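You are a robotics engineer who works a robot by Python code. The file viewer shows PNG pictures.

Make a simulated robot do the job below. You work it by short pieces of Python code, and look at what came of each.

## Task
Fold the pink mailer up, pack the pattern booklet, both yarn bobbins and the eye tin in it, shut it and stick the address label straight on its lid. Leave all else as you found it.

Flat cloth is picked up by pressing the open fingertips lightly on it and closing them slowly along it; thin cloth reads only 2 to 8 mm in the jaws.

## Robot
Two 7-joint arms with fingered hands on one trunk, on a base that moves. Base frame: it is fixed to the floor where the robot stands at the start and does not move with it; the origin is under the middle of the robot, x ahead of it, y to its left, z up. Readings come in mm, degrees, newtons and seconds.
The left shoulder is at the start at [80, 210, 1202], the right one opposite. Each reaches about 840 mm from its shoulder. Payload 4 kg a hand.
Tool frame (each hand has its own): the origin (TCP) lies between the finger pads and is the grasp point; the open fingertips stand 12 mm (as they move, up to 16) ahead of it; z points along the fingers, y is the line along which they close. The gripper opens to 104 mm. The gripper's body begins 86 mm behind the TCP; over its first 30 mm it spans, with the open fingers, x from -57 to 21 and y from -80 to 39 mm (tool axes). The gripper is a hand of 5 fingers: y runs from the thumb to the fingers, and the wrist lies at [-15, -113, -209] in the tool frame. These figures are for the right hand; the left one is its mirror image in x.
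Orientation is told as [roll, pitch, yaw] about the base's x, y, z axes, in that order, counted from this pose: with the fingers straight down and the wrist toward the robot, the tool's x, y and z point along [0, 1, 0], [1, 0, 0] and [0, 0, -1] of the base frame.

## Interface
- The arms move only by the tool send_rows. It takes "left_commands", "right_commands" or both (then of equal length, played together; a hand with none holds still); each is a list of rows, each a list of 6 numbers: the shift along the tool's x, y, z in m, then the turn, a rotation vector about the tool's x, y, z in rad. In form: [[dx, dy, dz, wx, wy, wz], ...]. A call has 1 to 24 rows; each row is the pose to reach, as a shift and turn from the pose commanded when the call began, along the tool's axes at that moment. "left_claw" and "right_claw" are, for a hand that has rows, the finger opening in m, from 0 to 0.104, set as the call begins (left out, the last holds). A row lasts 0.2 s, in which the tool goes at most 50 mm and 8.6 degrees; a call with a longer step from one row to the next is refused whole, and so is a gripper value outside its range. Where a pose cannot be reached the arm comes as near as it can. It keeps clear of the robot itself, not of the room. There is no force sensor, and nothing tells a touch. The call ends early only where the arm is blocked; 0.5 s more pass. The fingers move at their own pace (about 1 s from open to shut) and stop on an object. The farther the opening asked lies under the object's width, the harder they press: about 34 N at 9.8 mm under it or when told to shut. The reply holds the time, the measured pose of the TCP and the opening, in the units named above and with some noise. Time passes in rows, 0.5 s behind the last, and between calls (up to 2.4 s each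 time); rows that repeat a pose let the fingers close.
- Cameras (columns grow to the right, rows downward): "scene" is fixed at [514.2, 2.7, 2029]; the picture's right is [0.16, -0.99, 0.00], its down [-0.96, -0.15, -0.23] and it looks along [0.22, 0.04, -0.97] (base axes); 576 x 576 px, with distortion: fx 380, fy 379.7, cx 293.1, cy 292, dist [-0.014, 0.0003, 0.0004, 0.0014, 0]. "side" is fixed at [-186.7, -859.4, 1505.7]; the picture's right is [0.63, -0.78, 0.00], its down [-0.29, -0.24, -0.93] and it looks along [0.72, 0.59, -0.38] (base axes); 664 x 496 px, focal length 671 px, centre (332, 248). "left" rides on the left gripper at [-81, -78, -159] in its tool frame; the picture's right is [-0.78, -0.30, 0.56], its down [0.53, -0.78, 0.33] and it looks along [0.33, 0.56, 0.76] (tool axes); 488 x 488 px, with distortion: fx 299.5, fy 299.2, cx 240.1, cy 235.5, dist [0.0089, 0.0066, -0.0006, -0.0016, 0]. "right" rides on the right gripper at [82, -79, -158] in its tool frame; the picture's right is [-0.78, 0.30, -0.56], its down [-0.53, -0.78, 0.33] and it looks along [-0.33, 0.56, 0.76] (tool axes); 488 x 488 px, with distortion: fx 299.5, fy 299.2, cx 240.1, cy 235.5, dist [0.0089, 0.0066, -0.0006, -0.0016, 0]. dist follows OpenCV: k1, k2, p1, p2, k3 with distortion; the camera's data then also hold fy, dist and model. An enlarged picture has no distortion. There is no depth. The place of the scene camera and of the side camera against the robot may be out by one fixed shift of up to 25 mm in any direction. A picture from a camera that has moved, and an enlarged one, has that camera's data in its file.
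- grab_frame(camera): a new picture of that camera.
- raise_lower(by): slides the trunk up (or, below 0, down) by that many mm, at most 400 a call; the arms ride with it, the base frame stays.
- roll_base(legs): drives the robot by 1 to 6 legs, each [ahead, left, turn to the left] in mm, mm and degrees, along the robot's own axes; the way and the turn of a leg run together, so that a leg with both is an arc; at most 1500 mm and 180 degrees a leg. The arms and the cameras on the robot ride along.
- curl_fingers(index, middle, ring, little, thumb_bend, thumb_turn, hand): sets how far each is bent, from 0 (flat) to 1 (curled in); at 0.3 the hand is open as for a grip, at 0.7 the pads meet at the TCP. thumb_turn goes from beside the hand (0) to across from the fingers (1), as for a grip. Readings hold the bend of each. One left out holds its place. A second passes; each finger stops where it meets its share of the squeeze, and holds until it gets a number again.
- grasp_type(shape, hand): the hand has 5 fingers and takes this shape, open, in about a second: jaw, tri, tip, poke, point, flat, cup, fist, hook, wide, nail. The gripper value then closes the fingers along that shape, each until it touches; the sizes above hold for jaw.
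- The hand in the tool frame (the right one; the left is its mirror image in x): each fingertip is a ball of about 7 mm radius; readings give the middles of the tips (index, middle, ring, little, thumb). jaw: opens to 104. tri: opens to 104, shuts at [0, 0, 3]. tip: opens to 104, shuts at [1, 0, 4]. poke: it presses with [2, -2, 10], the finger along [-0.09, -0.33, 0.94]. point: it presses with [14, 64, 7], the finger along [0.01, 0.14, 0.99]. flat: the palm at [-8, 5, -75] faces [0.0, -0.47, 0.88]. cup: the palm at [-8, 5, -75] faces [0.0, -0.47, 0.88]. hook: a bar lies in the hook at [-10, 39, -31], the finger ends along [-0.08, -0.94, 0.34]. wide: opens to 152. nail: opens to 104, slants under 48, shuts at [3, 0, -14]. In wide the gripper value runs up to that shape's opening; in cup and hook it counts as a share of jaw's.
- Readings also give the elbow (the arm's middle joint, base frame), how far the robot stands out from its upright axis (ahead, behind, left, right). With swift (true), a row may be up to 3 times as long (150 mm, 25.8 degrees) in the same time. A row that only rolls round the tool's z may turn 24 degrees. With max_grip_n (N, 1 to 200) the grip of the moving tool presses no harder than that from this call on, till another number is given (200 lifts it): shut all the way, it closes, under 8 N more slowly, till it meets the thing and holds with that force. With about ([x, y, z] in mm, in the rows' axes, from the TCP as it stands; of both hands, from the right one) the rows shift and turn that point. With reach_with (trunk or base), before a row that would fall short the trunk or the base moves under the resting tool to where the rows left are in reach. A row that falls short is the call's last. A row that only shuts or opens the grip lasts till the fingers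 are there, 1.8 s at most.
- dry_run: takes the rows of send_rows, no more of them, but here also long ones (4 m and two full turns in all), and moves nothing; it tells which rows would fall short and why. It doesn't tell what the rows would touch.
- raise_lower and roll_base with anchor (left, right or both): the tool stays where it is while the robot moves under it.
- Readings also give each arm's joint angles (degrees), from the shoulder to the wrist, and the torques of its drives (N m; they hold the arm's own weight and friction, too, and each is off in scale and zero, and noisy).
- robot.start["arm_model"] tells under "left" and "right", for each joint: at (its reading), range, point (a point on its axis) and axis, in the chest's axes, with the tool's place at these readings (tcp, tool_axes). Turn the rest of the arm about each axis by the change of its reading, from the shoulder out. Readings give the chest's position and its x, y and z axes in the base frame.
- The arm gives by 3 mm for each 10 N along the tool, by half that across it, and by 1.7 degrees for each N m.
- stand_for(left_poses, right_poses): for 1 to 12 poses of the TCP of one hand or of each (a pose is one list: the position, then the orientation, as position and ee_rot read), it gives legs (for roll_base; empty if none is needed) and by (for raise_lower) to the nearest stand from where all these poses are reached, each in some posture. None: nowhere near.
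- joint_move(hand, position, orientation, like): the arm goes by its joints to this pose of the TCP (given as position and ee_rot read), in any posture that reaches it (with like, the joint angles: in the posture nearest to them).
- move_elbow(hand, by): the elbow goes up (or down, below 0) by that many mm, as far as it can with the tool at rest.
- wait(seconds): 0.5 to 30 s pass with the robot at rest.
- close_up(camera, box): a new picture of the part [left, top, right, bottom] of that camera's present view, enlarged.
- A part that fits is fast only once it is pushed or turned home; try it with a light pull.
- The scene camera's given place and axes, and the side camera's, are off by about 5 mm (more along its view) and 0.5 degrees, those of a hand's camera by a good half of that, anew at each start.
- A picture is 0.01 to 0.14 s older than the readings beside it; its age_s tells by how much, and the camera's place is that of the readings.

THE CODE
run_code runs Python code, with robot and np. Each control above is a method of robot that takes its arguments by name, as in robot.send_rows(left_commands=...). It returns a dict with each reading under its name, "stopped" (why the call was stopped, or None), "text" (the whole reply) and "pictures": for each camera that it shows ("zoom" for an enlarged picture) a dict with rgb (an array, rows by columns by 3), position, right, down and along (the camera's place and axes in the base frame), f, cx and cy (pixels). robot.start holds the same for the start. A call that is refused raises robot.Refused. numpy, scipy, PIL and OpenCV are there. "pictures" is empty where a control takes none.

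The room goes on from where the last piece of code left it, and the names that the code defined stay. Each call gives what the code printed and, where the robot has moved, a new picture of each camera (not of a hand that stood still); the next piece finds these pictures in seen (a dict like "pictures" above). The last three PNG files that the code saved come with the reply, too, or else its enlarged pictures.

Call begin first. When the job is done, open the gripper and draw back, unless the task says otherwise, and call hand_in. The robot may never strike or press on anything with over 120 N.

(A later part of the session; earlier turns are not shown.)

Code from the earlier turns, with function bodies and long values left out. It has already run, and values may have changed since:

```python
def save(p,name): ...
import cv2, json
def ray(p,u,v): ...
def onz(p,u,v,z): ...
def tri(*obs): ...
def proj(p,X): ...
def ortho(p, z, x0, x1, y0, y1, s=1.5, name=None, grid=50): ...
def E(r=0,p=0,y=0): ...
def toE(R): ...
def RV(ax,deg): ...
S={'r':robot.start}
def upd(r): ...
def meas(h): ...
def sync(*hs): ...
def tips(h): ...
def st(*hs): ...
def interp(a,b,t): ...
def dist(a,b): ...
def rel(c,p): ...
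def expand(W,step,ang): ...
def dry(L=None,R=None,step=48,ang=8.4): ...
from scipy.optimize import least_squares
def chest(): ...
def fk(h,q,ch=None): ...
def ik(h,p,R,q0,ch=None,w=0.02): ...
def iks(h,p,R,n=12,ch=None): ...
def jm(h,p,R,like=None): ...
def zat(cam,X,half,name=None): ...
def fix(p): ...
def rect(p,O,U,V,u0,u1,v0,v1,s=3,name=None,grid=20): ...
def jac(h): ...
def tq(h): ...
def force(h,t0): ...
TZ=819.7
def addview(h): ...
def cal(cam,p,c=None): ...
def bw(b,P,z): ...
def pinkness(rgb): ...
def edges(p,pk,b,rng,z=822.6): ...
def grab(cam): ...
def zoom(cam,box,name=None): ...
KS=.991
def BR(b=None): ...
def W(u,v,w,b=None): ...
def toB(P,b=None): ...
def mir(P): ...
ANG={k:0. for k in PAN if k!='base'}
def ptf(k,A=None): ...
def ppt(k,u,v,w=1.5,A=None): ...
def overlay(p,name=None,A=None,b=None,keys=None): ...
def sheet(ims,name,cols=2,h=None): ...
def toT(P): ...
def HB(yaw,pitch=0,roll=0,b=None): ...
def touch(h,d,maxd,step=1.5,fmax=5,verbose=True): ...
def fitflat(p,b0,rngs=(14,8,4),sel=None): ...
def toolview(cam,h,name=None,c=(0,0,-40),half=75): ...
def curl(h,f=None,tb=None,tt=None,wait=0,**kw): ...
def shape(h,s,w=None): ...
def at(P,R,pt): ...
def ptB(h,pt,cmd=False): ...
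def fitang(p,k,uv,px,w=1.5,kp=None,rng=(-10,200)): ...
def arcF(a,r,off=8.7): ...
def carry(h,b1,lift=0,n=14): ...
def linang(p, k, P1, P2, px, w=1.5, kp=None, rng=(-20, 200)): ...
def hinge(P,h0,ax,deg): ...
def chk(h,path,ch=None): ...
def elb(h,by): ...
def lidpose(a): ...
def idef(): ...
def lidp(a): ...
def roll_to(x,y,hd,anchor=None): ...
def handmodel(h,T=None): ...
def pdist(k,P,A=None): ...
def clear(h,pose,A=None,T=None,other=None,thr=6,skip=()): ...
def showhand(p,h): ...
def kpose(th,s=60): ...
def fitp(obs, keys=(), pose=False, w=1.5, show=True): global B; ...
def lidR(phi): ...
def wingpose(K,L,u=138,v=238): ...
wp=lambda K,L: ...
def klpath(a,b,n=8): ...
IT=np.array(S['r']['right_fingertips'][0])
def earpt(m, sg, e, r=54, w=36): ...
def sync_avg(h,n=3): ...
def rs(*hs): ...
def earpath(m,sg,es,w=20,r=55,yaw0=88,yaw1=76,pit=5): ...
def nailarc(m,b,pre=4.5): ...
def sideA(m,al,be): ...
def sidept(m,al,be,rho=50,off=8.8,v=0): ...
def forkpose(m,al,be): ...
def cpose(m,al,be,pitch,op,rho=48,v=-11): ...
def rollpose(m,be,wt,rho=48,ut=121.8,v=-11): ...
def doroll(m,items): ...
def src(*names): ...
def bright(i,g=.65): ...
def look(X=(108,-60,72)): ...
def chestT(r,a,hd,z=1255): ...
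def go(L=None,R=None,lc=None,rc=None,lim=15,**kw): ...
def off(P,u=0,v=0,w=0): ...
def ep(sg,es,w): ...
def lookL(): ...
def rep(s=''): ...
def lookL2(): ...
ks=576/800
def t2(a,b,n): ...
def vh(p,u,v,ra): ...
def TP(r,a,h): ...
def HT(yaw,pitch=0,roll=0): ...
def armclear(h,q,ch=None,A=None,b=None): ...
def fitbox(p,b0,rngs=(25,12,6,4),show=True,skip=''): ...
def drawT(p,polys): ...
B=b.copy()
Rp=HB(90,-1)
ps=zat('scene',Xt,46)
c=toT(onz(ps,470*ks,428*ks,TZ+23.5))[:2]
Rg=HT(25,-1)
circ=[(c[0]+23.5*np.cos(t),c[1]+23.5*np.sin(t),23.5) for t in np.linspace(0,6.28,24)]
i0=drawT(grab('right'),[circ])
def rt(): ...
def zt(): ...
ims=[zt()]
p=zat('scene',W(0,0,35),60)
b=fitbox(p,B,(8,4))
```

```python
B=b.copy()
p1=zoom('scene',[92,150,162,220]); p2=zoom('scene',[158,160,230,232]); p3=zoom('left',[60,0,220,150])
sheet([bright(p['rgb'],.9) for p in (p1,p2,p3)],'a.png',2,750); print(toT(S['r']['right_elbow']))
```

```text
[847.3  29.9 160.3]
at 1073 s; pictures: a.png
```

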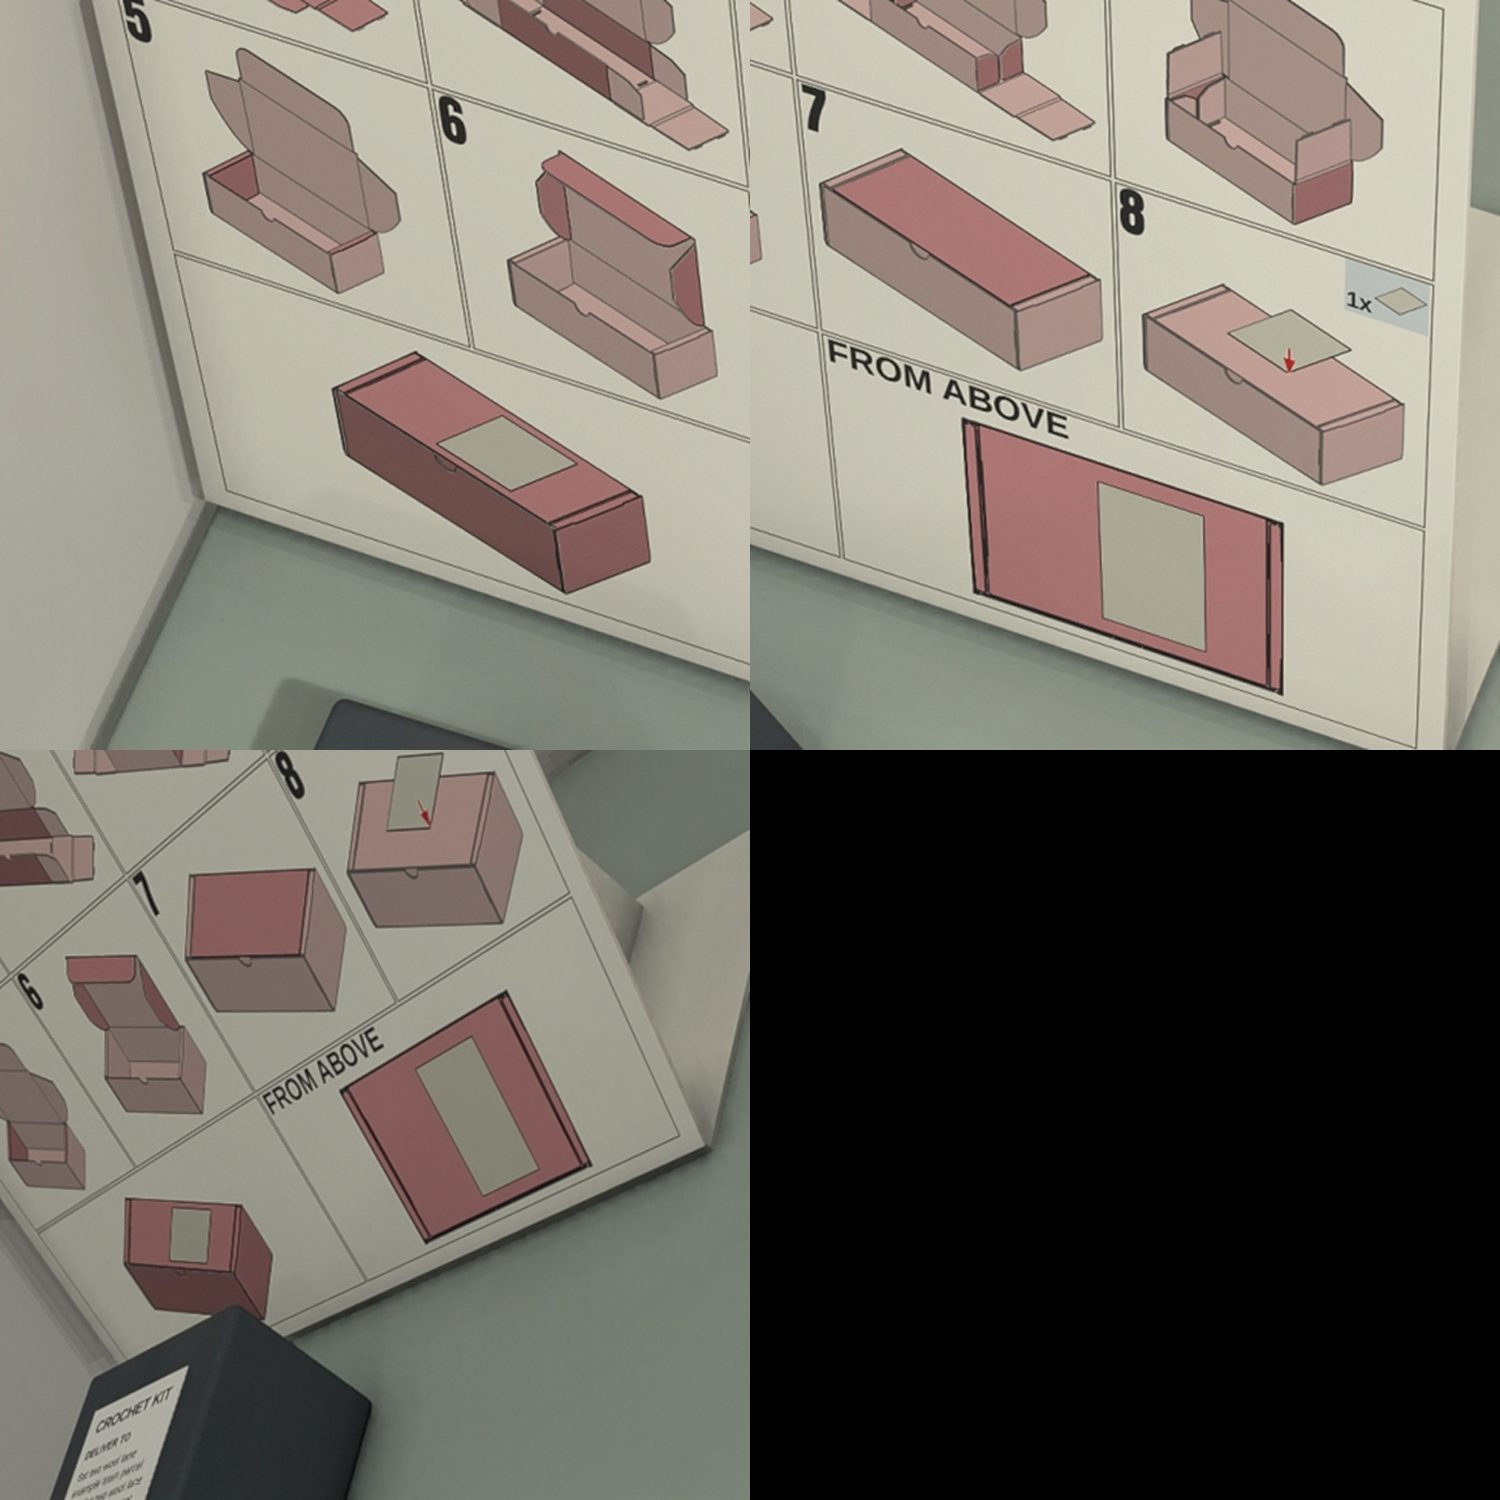

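```python
Hh=cv2.getPerspectiveTransform(np.float32([(963,420),(1283,522),(1282,693),(974,592)]),np.float32([(-115,73.4),(115,73.4),(115,-73.4),(-115,-73.4)]))
print(cv2.perspectiveTransform(np.float32([[(1098,481),(1203,516),(1206,651),(1103,617)]]),Hh)[0].round(1))
def fingerR(m,tilt=30,yaw=0):
    # index (stretched) points inward and down, pad toward the robot
    t=np.radians(tilt); f=np.array([-m*np.cos(t),0,-np.sin(t)]); dors=np.array([0,1.,0])
    y=.77*f+.64*dors; z=.64*f-.77*dors; y/=np.linalg.norm(y); z/=np.linalg.norm(z)
    return BR()@RV([0,0,1],m*yaw)@np.c_[np.cross(y,z),y,z]
def wingpt(m,th,Lang,d=44,s=50,offn=8.8):
    k='wr' if m==1 else 'wl'; return ppt(k,m*(103.5+d/KS),146+s/KS,1.5-offn,{**ANG,'L':Lang,k:th})
Bsave=B.copy(); B=np.r_[TP(410,150,0)[:2],-8.5]
TPR=np.array([IT,[-8.2,-8.3,-56.8],[-25.4,-9.4,-61.7],[-37.7,-10.,-65.8],[18.9,31.1,-26.8]])
ch=chestT(405,-325,-8.5,1230)
for m,h in ((1,'right'),(-1,'left')):
    q=np.array([40,50,-70,60,120*1,-70,-100.]); q=np.array([40,50,-70,60,30,-70,-20.])
    for th,La in ((-15,-19),(20,-8),(45,-3),(90,-19),(122,-30)):
        k='wr' if m==1 else 'wl'
        P=at(W(*wingpt(m,th,La)),fingerR(m),IT*[m,1,1]); q,e,mg=ik(h,*P,q,ch)
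        print(h,th,wingpt(m,th,La).round(),q.round(),round(e,1),round(mg),toT(fk(h,q,ch)[2][3]).round(),toT(fk(h,q,ch)[2][6]).round(),'|',clear(h,P,{**ANG,'L':La,k:max(th,0)},T=TPR*[m,1,1]))
def flapR(tot): # hand pinching the flap from its tip edge; tot=K+L+T
    return HB(0,90-tot)
def flappose(La,T,u=55,l=38): return (W(*ppt('T',u,286.5+l,1.5,{**ANG,'L':La,'T':T})),flapR(ANG['K']+La+T))
TC=np.array([[6,8,4],[-11,8,4],[-27,9,0],[-42,11,-12],[0,-9,3.]])
q=np.array([40,60,-90,70,20,-70,40.])
for La,T in ((-19,0),(-19,30),(-25,60),(-30,85),(-30,103)):
    P=flappose(La,T); q,e,mg=ik('right',*P,q,ch)
    print(La,T,toB(P[0]).round(),q.round(),round(e,1),round(mg),toT(fk('right',q,ch)[2][3]).round(),toT(fk('right',q,ch)[2][6]).round(),'|',clear('right',P,{**ANG,'L':La,'T':T},T=TC,skip=('T',)))
B=Bsave
```

```text
[[-17.5  58.4]
 [ 58.1  57.2]
 [ 59.1 -58.2]
 [-17.3 -57.9]]
right -15 [143. 109. 115.] [  31.   67.  -64.   22.  112. -105.  -16.] 0.1 10 [772. -23. 284.] [749. 255. 198.] | 
right 20 [147.  74. 125.] [  43.   65.  -74.   41.  120. -101.   -9.] 0.0 14 [814. -62. 279.] [753. 221. 208.] | wr:idx -0
right 45 [140.  52. 126.] [ 48.  64. -77.  51. 121. -98.  -6.] 0.0 17 [829. -84. 273.] [746. 198. 209.] | wr:idx -0
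right 90 [111.  49. 136.] [ 48.  63. -77.  56. 120. -95.  -1.] 0.0 20 [826. -85. 268.] [717. 195. 220.] | wr:idx -0
right 122 [ 87.  63. 139.] [ 43.  62. -74.  55. 119. -94.   1.] 0.0 21 [811. -69. 265.] [692. 209. 222.] | wr:idx 0
left -15 [-143.  109.  115.] [  31.   66.  -64.   24.  113. -105.  -15.] 0.0 10 [ 42. -24. 283.] [ 71. 255. 198.] | 
left 20 [-147.   74.  125.] [  42.   65.  -74.   42.  120. -101.   -9.] 0.0 14 [  1. -62. 278.] [ 67. 221. 208.] | wl:idx 0
left 45 [-140.   52.  126.] [ 48.  63. -77.  51. 120. -98.  -5.] 0.0 17 [-14. -84. 272.] [ 74. 198. 209.] | wl:idx -0
left 90 [-111.   49.  136.] [ 48.  62. -76.  57. 120. -95.  -0.] 0.0 20 [-11. -84. 267.] [103. 195. 220.] | wl:idx 0
left 122 [-87.  63. 139.] [ 43.  62. -73.  55. 118. -94.   1.] 0.0 21 [  5. -68. 264.] [127. 209. 222.] | wl:idx 0
-19 0 [ 55. 134. 241.] [ 11.  92. -79.  53.  74. -88.  41.] 0.0 27 [692.  44. 419.] [480. 269. 409.] | 
-19 30 [ 55. 114. 242.] [ 24.  83. -79.  92.  40. -81.  66.] 0.0 34 [757.  16. 370.] [480. 167. 381.] | 
-25 60 [ 55. 113. 231.] [ 24.  47. -69. 104. -11. -75.  56.] 0.0 40 [722. -59. 201.] [480. 118. 318.] | 
-30 85 [ 55. 114. 216.] [ 31.  27. -75. 101. -50. -52.  69.] 0.0 46 [ 701. -145.  140.] [480.  98. 248.] | 
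-30 103 [ 55. 109. 205.] [ 38.  17. -79.  91. -97. -43. 105.] 0.0 56 [ 682. -194.  122.] [480.  91. 185.] |
at 1073 s; pictures: none, as the robot has not moved
```

```python
shape('right','jaw',50); Rr=HB(90,0)
go(R=[(W(105,2,125),Rr)],quiet=True)
go(R=(W(107,2,48),Rr),step=20,quiet=True)
go(R=(W(126,2,48),Rr),step=10,quiet=True)
go(R=(W(216,2,48),Rr),step=7,quiet=True)
go(R=(W(192,2,48),Rr),step=10,quiet=True)
go(R=(W(192,-8,135),Rr),step=25,quiet=True)
go(R=(TP(560,70,190),HT(45)),quiet=True)
B=np.r_[W(85,0,0)[:2],B[2]]
upd(robot.raise_lower(by=30)); sync()
P=TP(405,-305,0)
x0,y0,_=S['r']['robot x, y, heading']
roll_to(x0,y0,-8.5); st(); print(toT(meas('left')[0]),toT(meas('right')[0]))
```

```text
right jaw [[6.1, 31.4, 3.9], [-10.4, 32.1, 4.0], [-27.6, 33.4, -0.1], [-42.2, 34.6, -11.5], [0.2, -33.1, 2.7]]
5, 144.4, 54.0, -101.4, 28.5]
right_joint torques: [-0.86, 6.93, 2.76, 1.45, -0.18, 0.63, -0.03]
right_elbow: [637.5, -596.3, 1002.3]
right hand out of reach, approached as far as the arm can: row 7 (row 7: the arm would meet the robot's body; short by 15.0 mm and 7.0 degrees)
right joints allow a turn about the tool's z of: [0.0, -230.0]
trunk travel left (down, up): [-577.0, 263.0]
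robot x, y, heading: [315.1, -290.0, 35.8]
stands out: [469.0, 270.0, 575.0, 512.0]
chest position: [315.1, -289.6, 1201.4]
chest axes: [[0.8085, 0.5885, -0.0014], [-0.5885, 0.8085, -0.0003], [0.001, 0.0011, 1.0]]
Traceback (most recent call last):
  File "code168", line 8, in <module>
    go(R=(TP(560,70,190),HT(45)),quiet=True)
    ~~^^^^^^^^^^^^^^^^^^^^^^^^^^^^^^^^^^^^^^
  File "code114", line 11, in go
    print(S['r']['text'][-600:]); raise RuntimeError(f'{h} off by {e:.0f} mm {a:.1f} deg')
                                  ^^^^^^^^^^^^^^^^^^^^^^^^^^^^^^^^^^^^^^^^^^^^^^^^^^^^^^^^
RuntimeError: right off by 17 mm 6.4 deg
at 1086 s; pictures: scene, right, side
```

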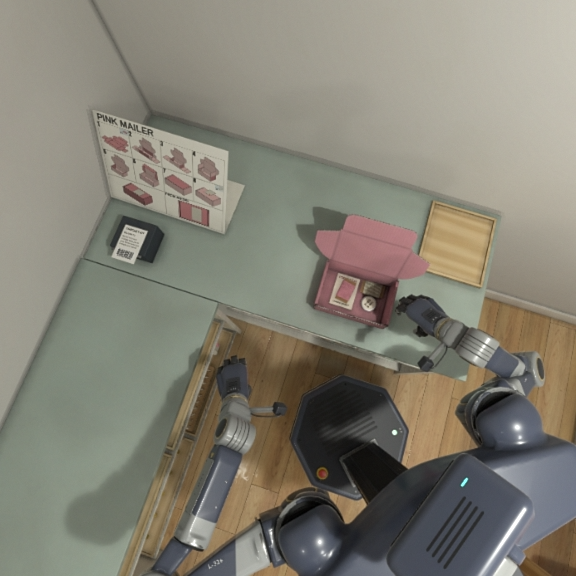

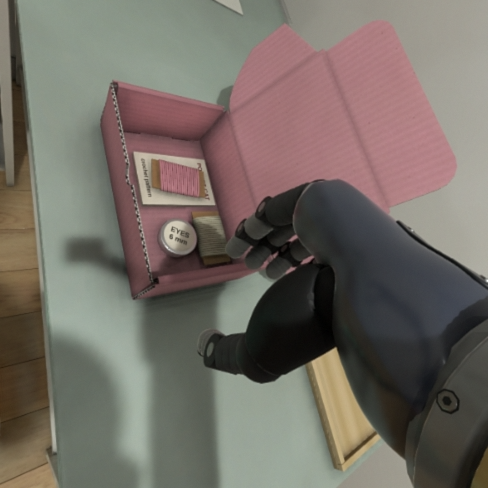

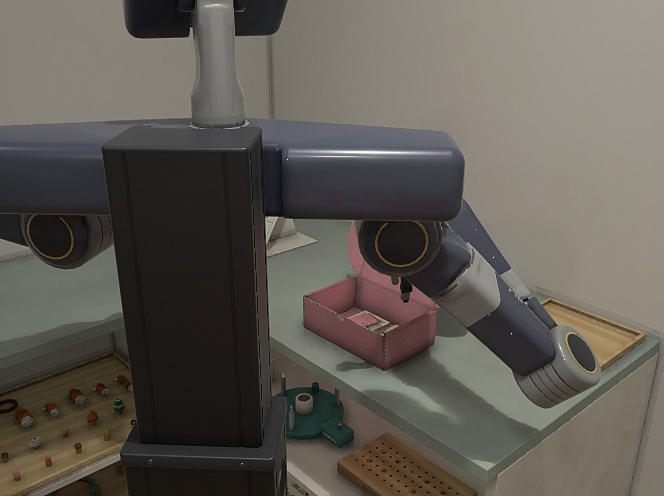

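```python
sync()
B=np.r_[W(85,0,0)[:2],B[2]]
upd(robot.raise_lower(by=30)); sync()
P=TP(405,-305,0)
x0,y0,_=S['r']['robot x, y, heading']
roll_to(x0,y0,-8.5); roll_to(P[0],P[1],-8.5); st(); print(toT(meas('left')[0]),toT(meas('right')[0]),S['r']['chest position'])
p=zat('scene',W(0,30,60),66); B=fitbox(p,B); PB=p
sheet([p['rgb'],overlay(p)],'a.png',2,800)
```

```text
[317.9, -290.4, -8.2] None [ 615.7 -314.6 -819.7]
[359.2, -81.8, -8.6] None [ 403.2 -304.5 -819.7]
left pos [ 785.3   84.6 1005.5] rot [  0.    0.  -23.7] err [0. 0. 0.] aerr [0. 0. 0.] w 49.8 q [  79.  101. -100.  129.   66.  -46.   47.]
right pos [ 645.9 -362.5 1031.5] rot [ 0.  -0.3 -1.5] err [0. 0. 0.] aerr [0. 0. 0.] w 50.1 q [  85.   51.  -69.  144.   55. -102.   29.]
[175.7  92.3 185.8] [638.5  20.5 211.8] [359.7, -82.0, 1229.6]
fitbox [ 805.  -156.2   -8. ] T [411. 147.] 50 0.07
at 1092 s; pictures: scene, right, left, side, a.png
```

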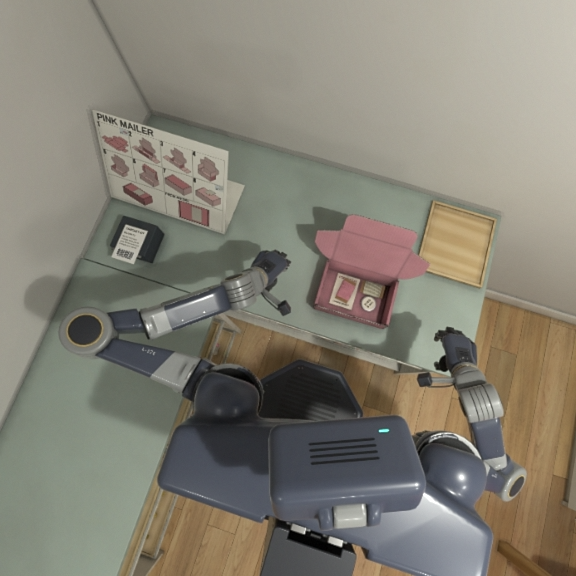

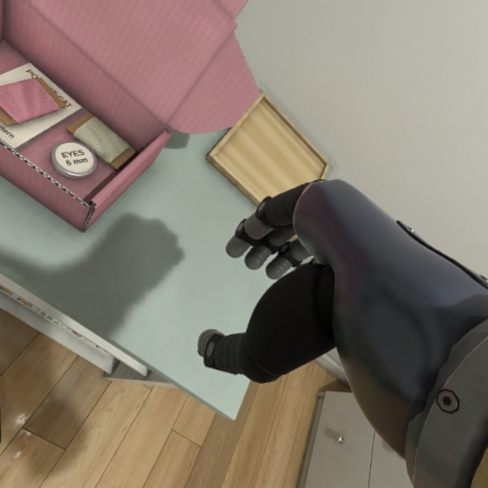

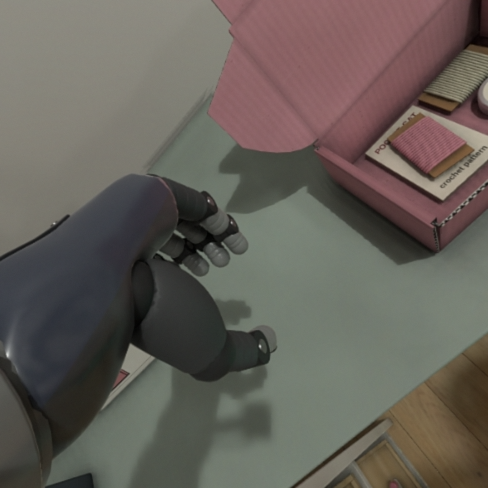

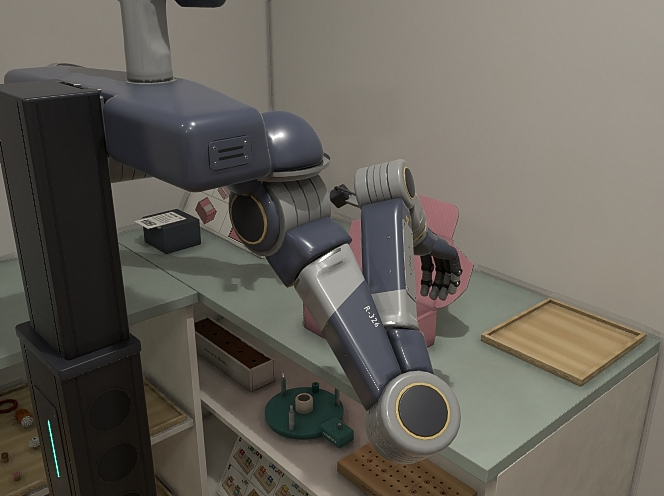

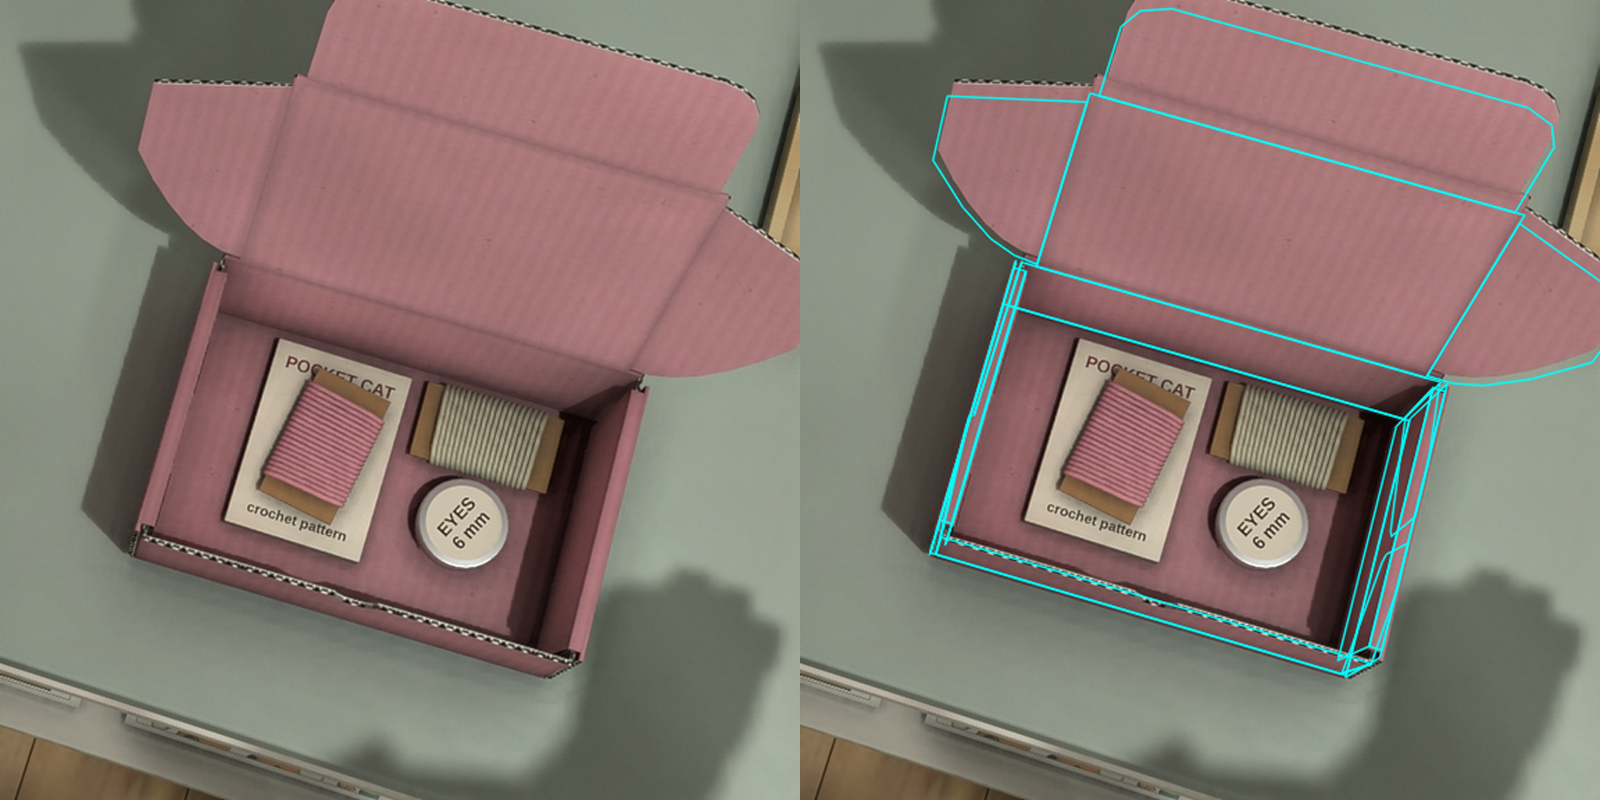

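```python
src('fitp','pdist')
k=576/800
def fitA(obs,keys,A0=None):
    A0=dict(ANG if A0 is None else A0)
    def f(x):
        A={**A0,**dict(zip(keys,x))}
        return np.r_[np.concatenate([proj(p,W(*ppt(kk,u,v,1.5,A)))-np.array(uv) for p,kk,u,v,uv in obs]),(x-[A0[q] for q in keys])*.01]
    s=least_squares(f,[A0[q] for q in keys],loss='soft_l1'); r=dict(zip(keys,map(float,s.x.round(1)))); print(r,s.fun[:-len(keys)].round(1)); return r
ANG.update(fitA([(PB,'K',-111.5,146,(222*k,255*k)),(PB,'K',111.5,146,(643*k,374*k)),(PB,'L',-103.5,286.5,(297*k,75*k)),(PB,'L',103.5,286.5,(730*k,196*k)),(PB,'wl',-168,257,(155*k,82*k)),(PB,'wl',-168,207,(139*k,149*k)),(PB,'F',-111.5,-146.5,(141*k,538*k)),(PB,'F',111.5,-146.5,(578*k,659*k))],['K','L','wl','F']))
```

```text
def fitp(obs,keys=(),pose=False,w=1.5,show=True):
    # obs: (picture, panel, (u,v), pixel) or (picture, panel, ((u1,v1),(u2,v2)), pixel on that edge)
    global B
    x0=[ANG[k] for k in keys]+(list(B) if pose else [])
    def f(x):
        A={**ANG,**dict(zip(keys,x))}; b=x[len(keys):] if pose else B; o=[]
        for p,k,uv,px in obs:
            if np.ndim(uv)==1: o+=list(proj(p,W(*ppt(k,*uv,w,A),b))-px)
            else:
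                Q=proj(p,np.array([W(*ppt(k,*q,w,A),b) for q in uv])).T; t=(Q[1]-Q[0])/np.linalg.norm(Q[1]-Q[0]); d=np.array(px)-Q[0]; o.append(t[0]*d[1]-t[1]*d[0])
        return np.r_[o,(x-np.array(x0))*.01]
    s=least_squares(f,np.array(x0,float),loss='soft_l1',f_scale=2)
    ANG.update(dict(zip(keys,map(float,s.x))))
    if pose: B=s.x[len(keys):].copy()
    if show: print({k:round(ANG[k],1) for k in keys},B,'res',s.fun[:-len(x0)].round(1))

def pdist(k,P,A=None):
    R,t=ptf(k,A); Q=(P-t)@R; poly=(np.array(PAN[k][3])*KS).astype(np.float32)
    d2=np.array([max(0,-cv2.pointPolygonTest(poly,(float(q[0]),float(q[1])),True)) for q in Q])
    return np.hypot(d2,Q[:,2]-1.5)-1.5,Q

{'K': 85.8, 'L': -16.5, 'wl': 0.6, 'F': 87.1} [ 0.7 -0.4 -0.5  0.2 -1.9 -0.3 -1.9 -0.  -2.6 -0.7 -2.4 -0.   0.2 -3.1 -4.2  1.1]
at 1092 s; pictures: none, as the robot has not moved
```

```python
shape('left','point'); IPL=np.array(S['r']['left_fingertips'][0])
Rl=HB(-45,0)
go(L=[at(W(-130,-45,150),Rl,IPL),at(W(-110.5,-45,92),Rl,IPL)],step=25,quiet=True); rs('left')
go(L=at(W(-110.5,-45,76.5),Rl,IPL),step=4,hold=1); print(toB(tips('left'))[0],toT(S['r']['left_elbow']))
go(R=(TP(660,110,190),HT(30)),quiet=True)
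shape('right','point'); curl('right',[0.03,None,None,None],wait=.5); ITR=np.array(S['r']['right_fingertips'][0])
RF=fingerR(1)
P0=at(W(*wingpt(1,-10,-16.5)),RF,ITR)
path=[off(P0,110,-70,40),off(P0,70,0,20),off(P0,30,0,8),P0]
for P in path: print(clear('right',P))
chk('right',path); print(toE(RF))
```

```text
left point [[-14.2, 61.8, -0.1], [10.4, -7.1, -56.7], [25.0, -10.4, -63.7], [36.6, -9.9, -67.0], [-18.4, 31.2, -27.2]]
left pos [750.2  16.7 910.8] rot [  0.   0. -53.] err [ 0.1 -0.7 -0.8] aerr [0. 0. 0.] w 96.1 q [  70.   85. -116.  123.   57.  -36.   21.]
left pos [748.9  16.2 900.5] rot [ -0.1  -1.  -53.2] err [-1.2 -1.2  4.4] aerr [-0.9 -0.5 -0.2] w 0.0 q [  71.   82. -118.  122.   54.  -34.   21.]
[-107.3  -44.    81.5] [ -96.4 -148.2  379.5]
right point [[12.4, 63.3, 0.2], [-9.6, -7.2, -57.0], [-24.5, -10.1, -63.1], [-37.1, -8.5, -66.2], [17.7, 30.3, -27.0]]
right [0.03, 1.0, 1.0, 1.0, 0.98, 0.87] [[10.7, 92.9, -21.1], [-9.6, -7.2, -57.0], [-24.5, -10.1, -63.1], [-37.1, -8.5, -66.2], [17.7, 30.3, -27.0]]




right [  56.   72.  -85.   41.  128. -111.  -17.] e 0.0 mg 4 elbow [ 451. -239.  318.]
right [  35.   71.  -65.   15.  112. -114.  -23.] e 0.1 mg 1 elbow [ 378. -159.  306.]
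right [  37.   68.  -70.   26.  117. -108.  -17.] e 0.0 mg 7 elbow [ 382. -170.  291.]
right [  36.   66.  -70.   31.  117. -104.  -14.] e 0.0 mg 11 elbow [ 378. -173.  281.]
[69.7 22.6 38.1]
at 1103 s; pictures: scene, right, left, side
```

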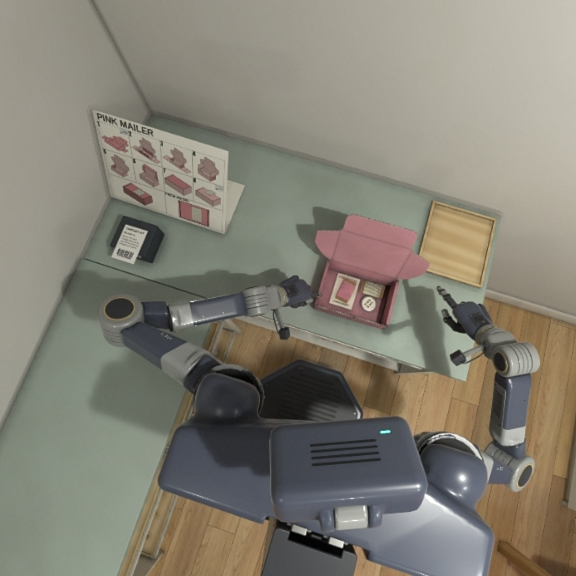

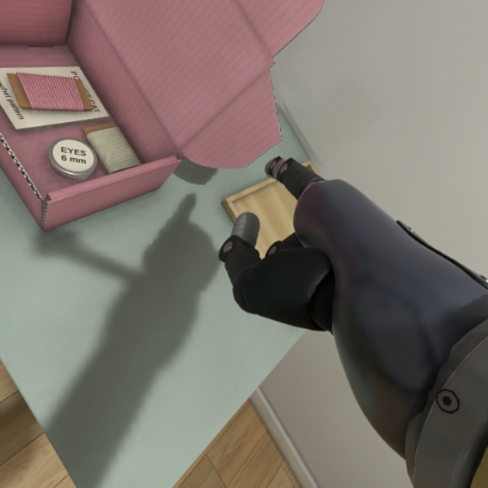

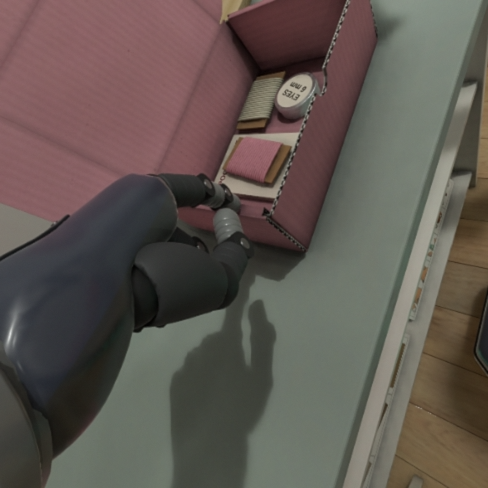

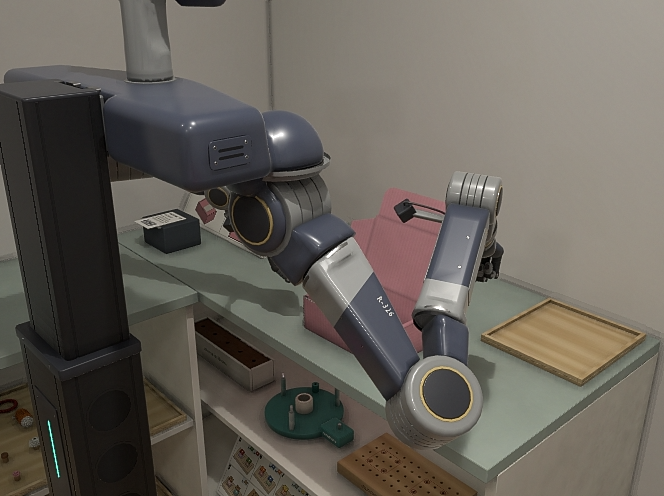

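```python
go(L=[at(W(-110.5,-45,88),Rl,IPL),at(W(-113,-45,88),Rl,IPL),at(W(-113,-45,76),Rl,IPL)],step=4,hold=1); print(toB(tips('left'))[0])
RF=fingerR(1,30,-18)
P0=at(W(*wingpt(1,-16,-16.5,offn=10)),RF,ITR)
path=[off(P0,100,-70,30),off(P0,60,-3,15),off(P0,30,3,6),P0]
for P in path: print(clear('right',P))
chk('right',path)
go(R=path,step=22)
def lk(X=(110,50,120),keys=('L','wr','wl','T')):
    ps=zat('scene',W(*X),45); pd=zat('side',W(*X),70); pl=grab('left'); pr=grab('right'); S['pics']=(ps,pd,pl,pr)
    sheet([overlay(p,keys=keys) for p in (ps,pd,pl,pr)],'a.png',2,600)
lk()
```

```text
left pos [749.9  20.1 900.3] rot [ -0.2  -1.2 -53.3] err [-0.5  0.2  4.7] aerr [-1.1 -0.6 -0.3] w 95.9 q [  72.   82. -119.  122.   55.  -33.   20.]
[-112.2  -44.3   82.8]




right [ 72.  62. -79.  66. 120. -94.   2.] e 0.0 mg 21 elbow [ 457. -320.  264.]
right [ 56.  60. -70.  53. 115. -92.   2.] e 0.0 mg 23 elbow [ 425. -254.  254.]
right [ 54.  57. -69.  55. 113. -89.   4.] e 0.0 mg 26 elbow [ 413. -249.  242.]
right [ 53.  54. -69.  60. 110. -86.   7.] e 0.0 mg 29 elbow [ 405. -252.  230.]
right pos [ 807.3 -328.8  952.9] rot [69.5 22.7 20.1] err [0.4 0.9 0.3] aerr [-0.2  0.   0. ] w 48.6 q [ 52.  50. -60.  61. 102. -91.   9.]
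at 1109 s; pictures: scene, right, side, a.png
```

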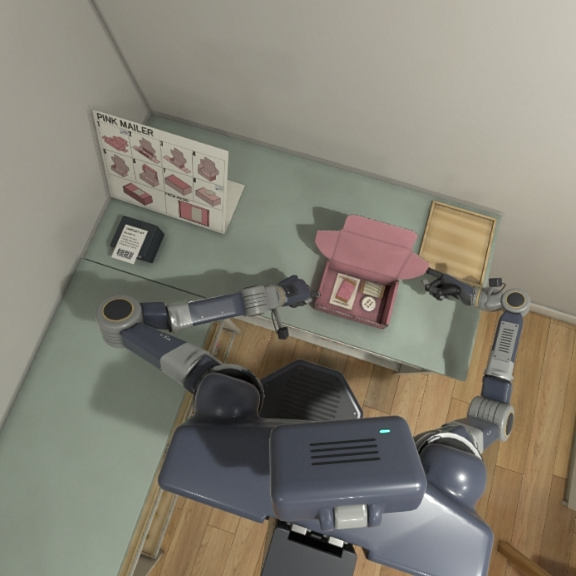

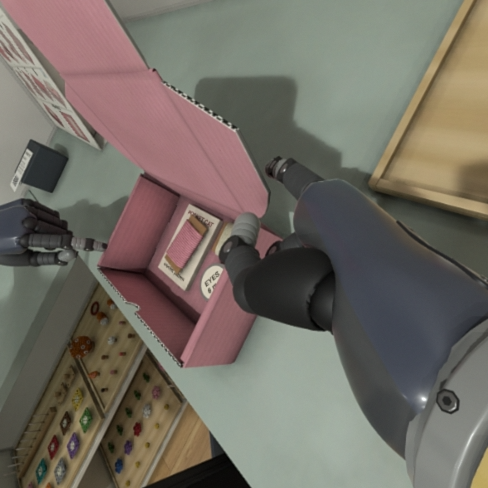

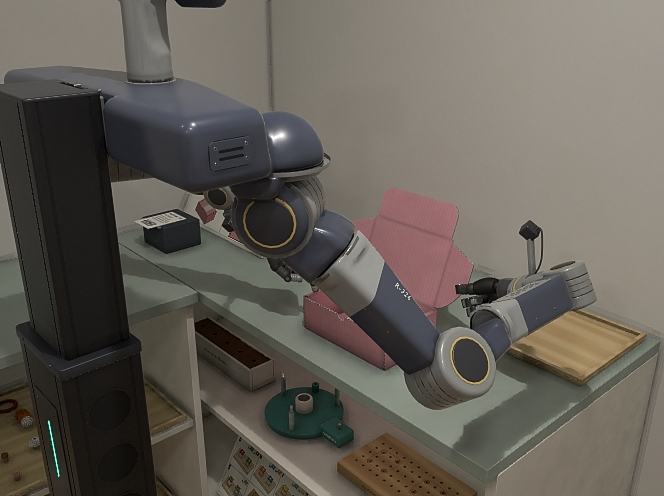

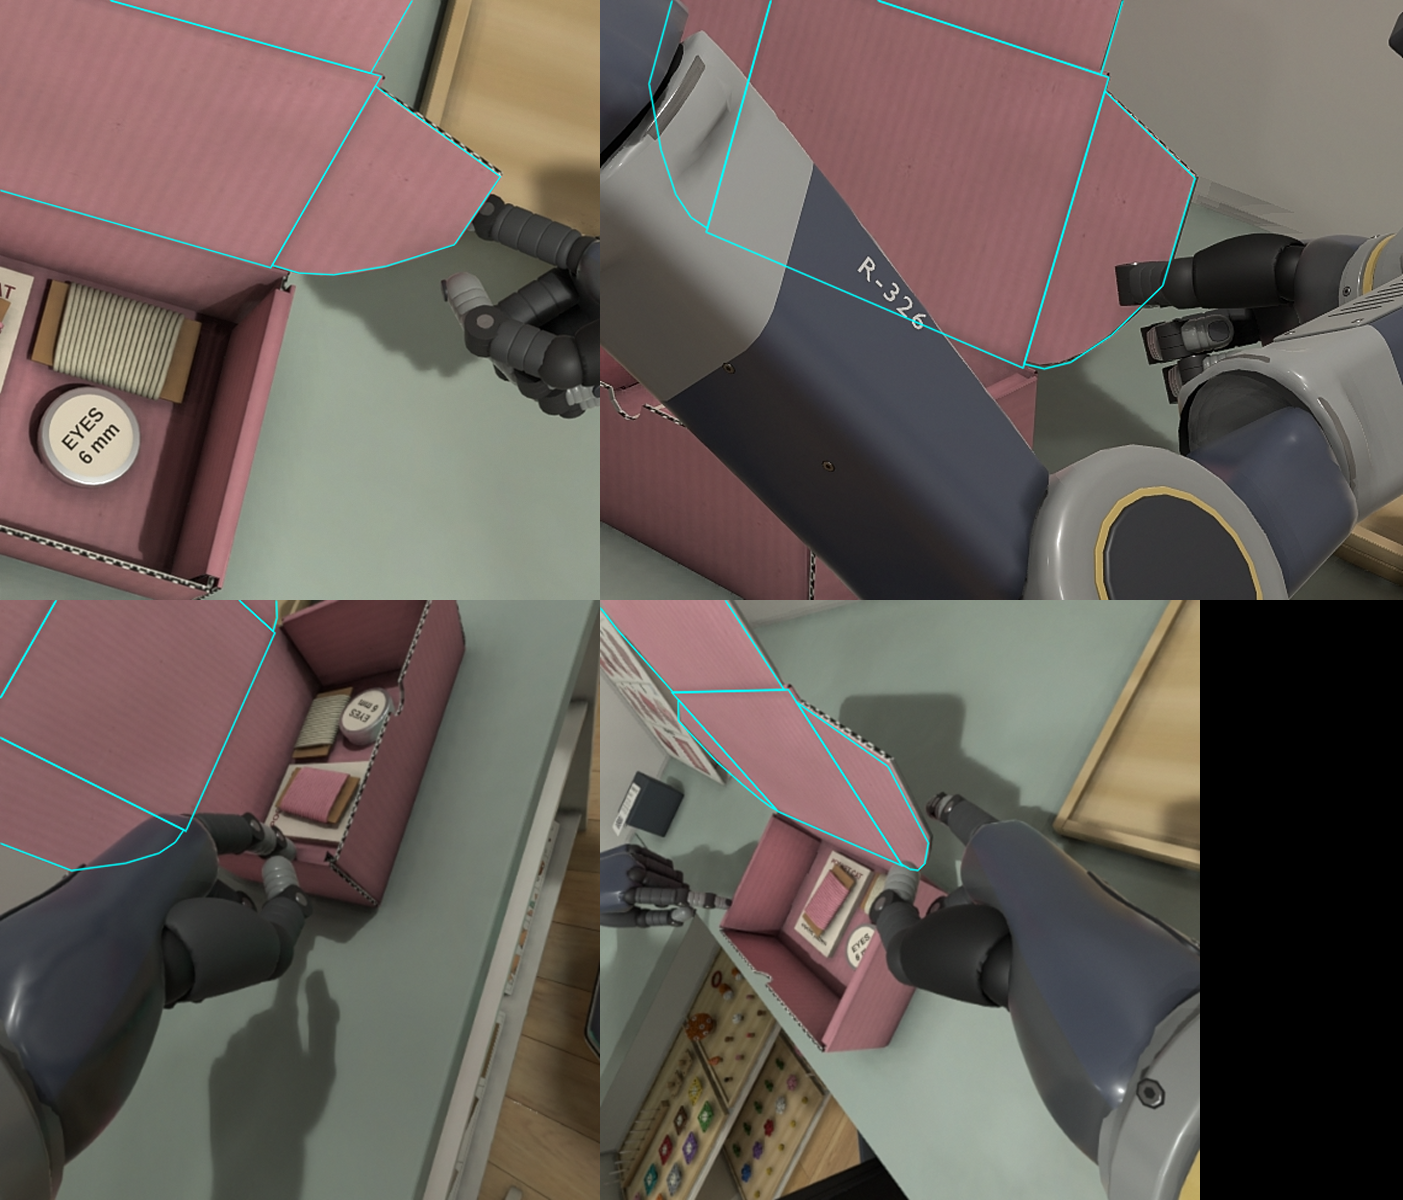

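```python
def wpath(m,items,R,tp): return [at(W(*wingpt(m,th,La)),R,tp) for th,La in items]
go(R=wpath(1,[(0,-16.5),(10,-14),(20,-11),(30,-8),(40,-5),(50,-4)],RF,ITR),step=7)
print(toB(tips('right'))[0],toB(tips('left'))[0])
ANG.update(wr=50,L=-4); lk()
```

```text
right pos [ 749.6 -318.4  967. ] rot [69.5 22.6 19.7] err [ 0.1 -1.4 -0. ] aerr [-0.2 -0.1 -0.4] w 47.1 q [ 64.  43. -64.  78.  99. -93.  16.]
[138.6  56.9 129.9] [-111.8  -45.1   82.4]
at 1112 s; pictures: scene, right, left, side, a.png
```

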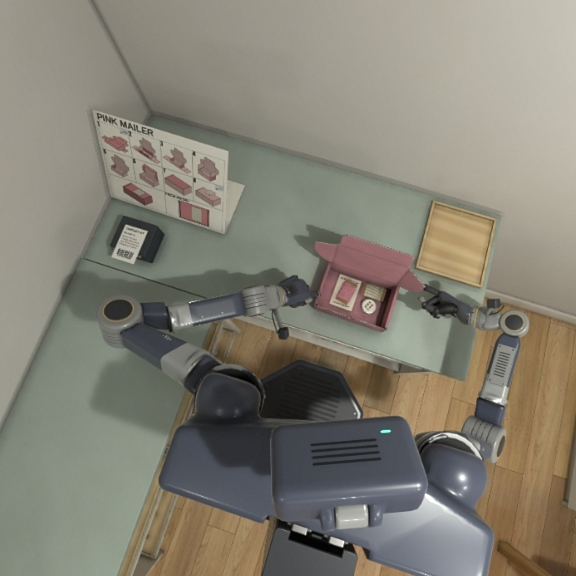

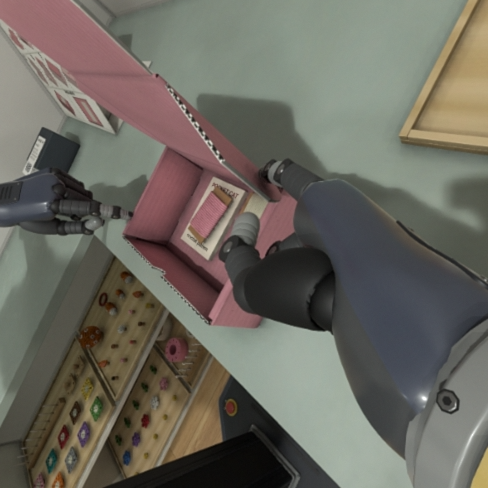

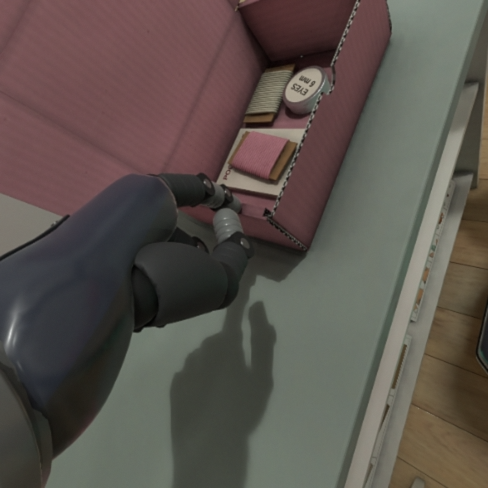

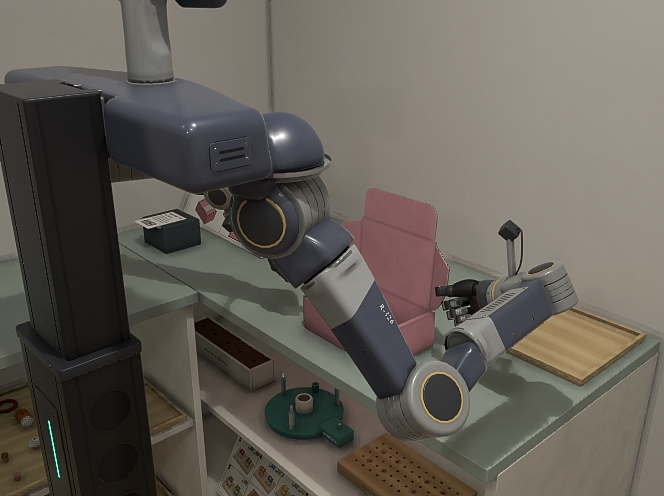

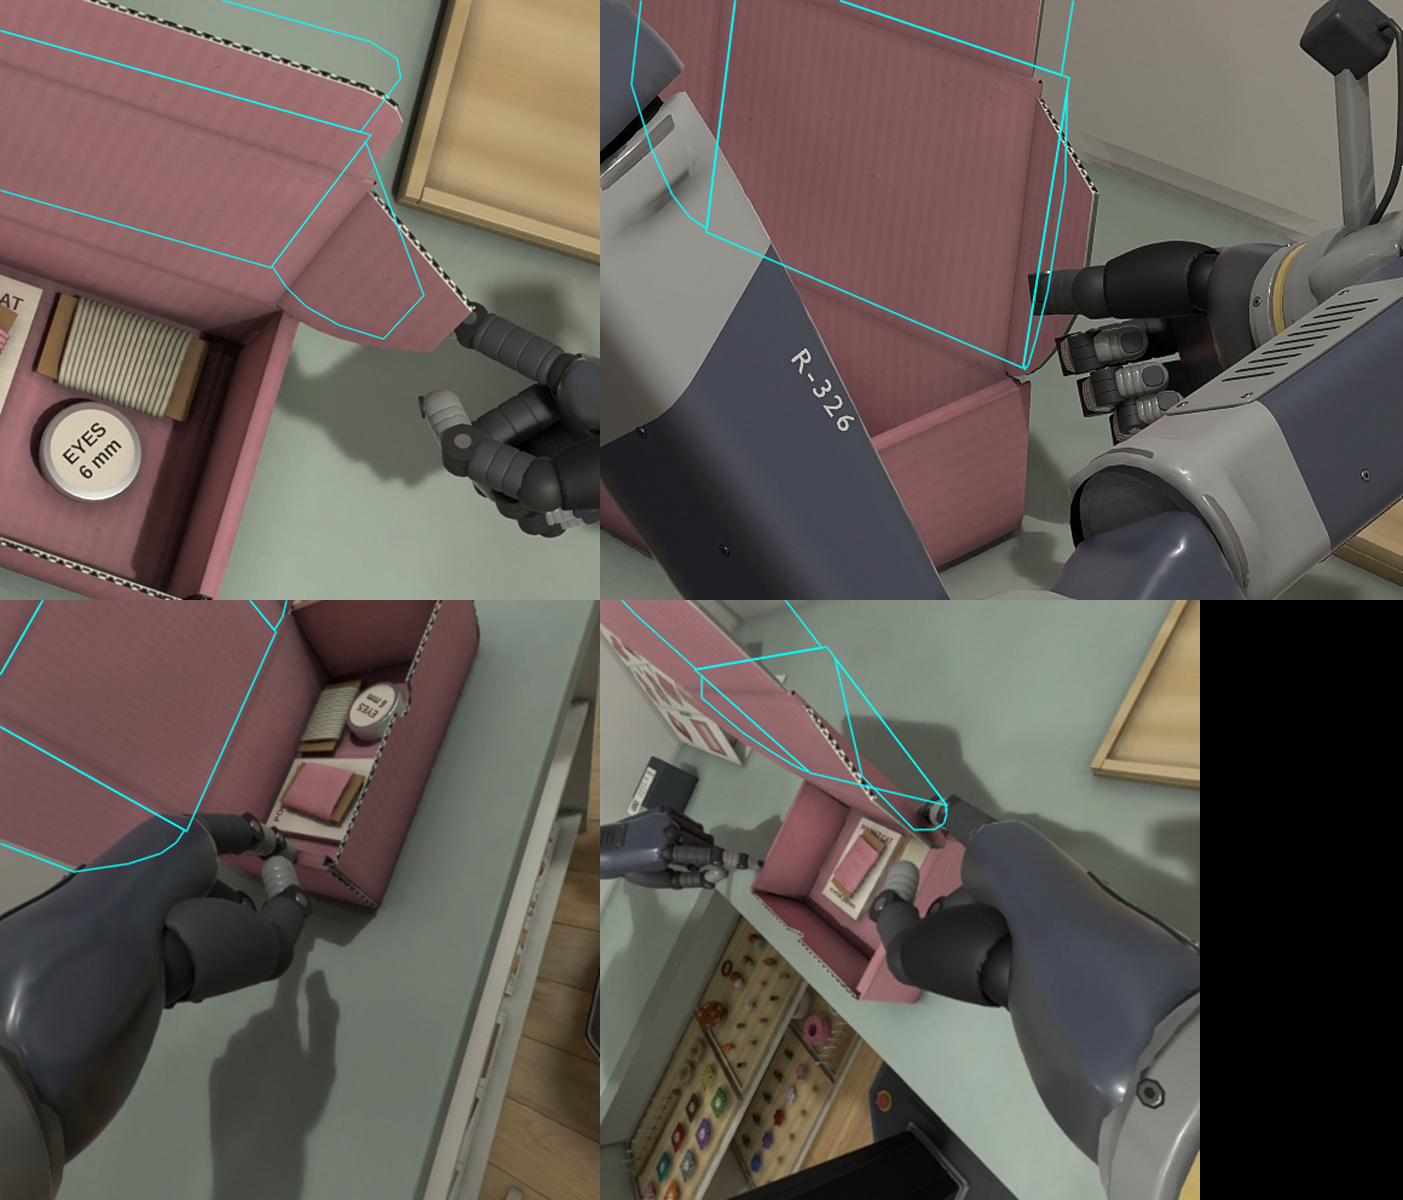

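```python
go(R=wpath(1,[(30,-8),(10,-14),(-14,-16.5)],RF,ITR),step=10,quiet=True)
go(L=[at(W(-113,-45,100),Rl,IPL),at(W(-90,-60,150),HB(-20,0),IPL)],step=20,quiet=True)
shape('left','jaw',34)
p=zat('scene',W(0,30,60),66); B=fitbox(p,B+[-8,-3,-4]); PB=p; ANG.update(wr=8,L=-16.5)
sheet([overlay(p)],'a.png',1,800)
Ph=(W(45,-74,48),HB(0,3))
print(clear('left',Ph,other=meas('right'))); chk('left',[off(Ph,0,0,70),Ph])
```

```text
left jaw [[-5.9, 23.9, 4.6], [10.9, 24.3, 4.0], [27.8, 24.0, -0.3], [43.5, 27.3, -12.6], [0.1, -23.9, 3.9]]
fitbox [ 798.9 -159.6  -10.8] T [415. 142.] 45 0.06

left [   3.   83. -103.  108.   47.  -90.  108.] e 0.0 mg 25 elbow [-251.  -82.  382.]
left [   6.   63. -103.  103.   28.  -90.  101.] e 0.0 mg 25 elbow [-263. -113.  283.]
at 1121 s; pictures: scene, right, left, side, a.png
```

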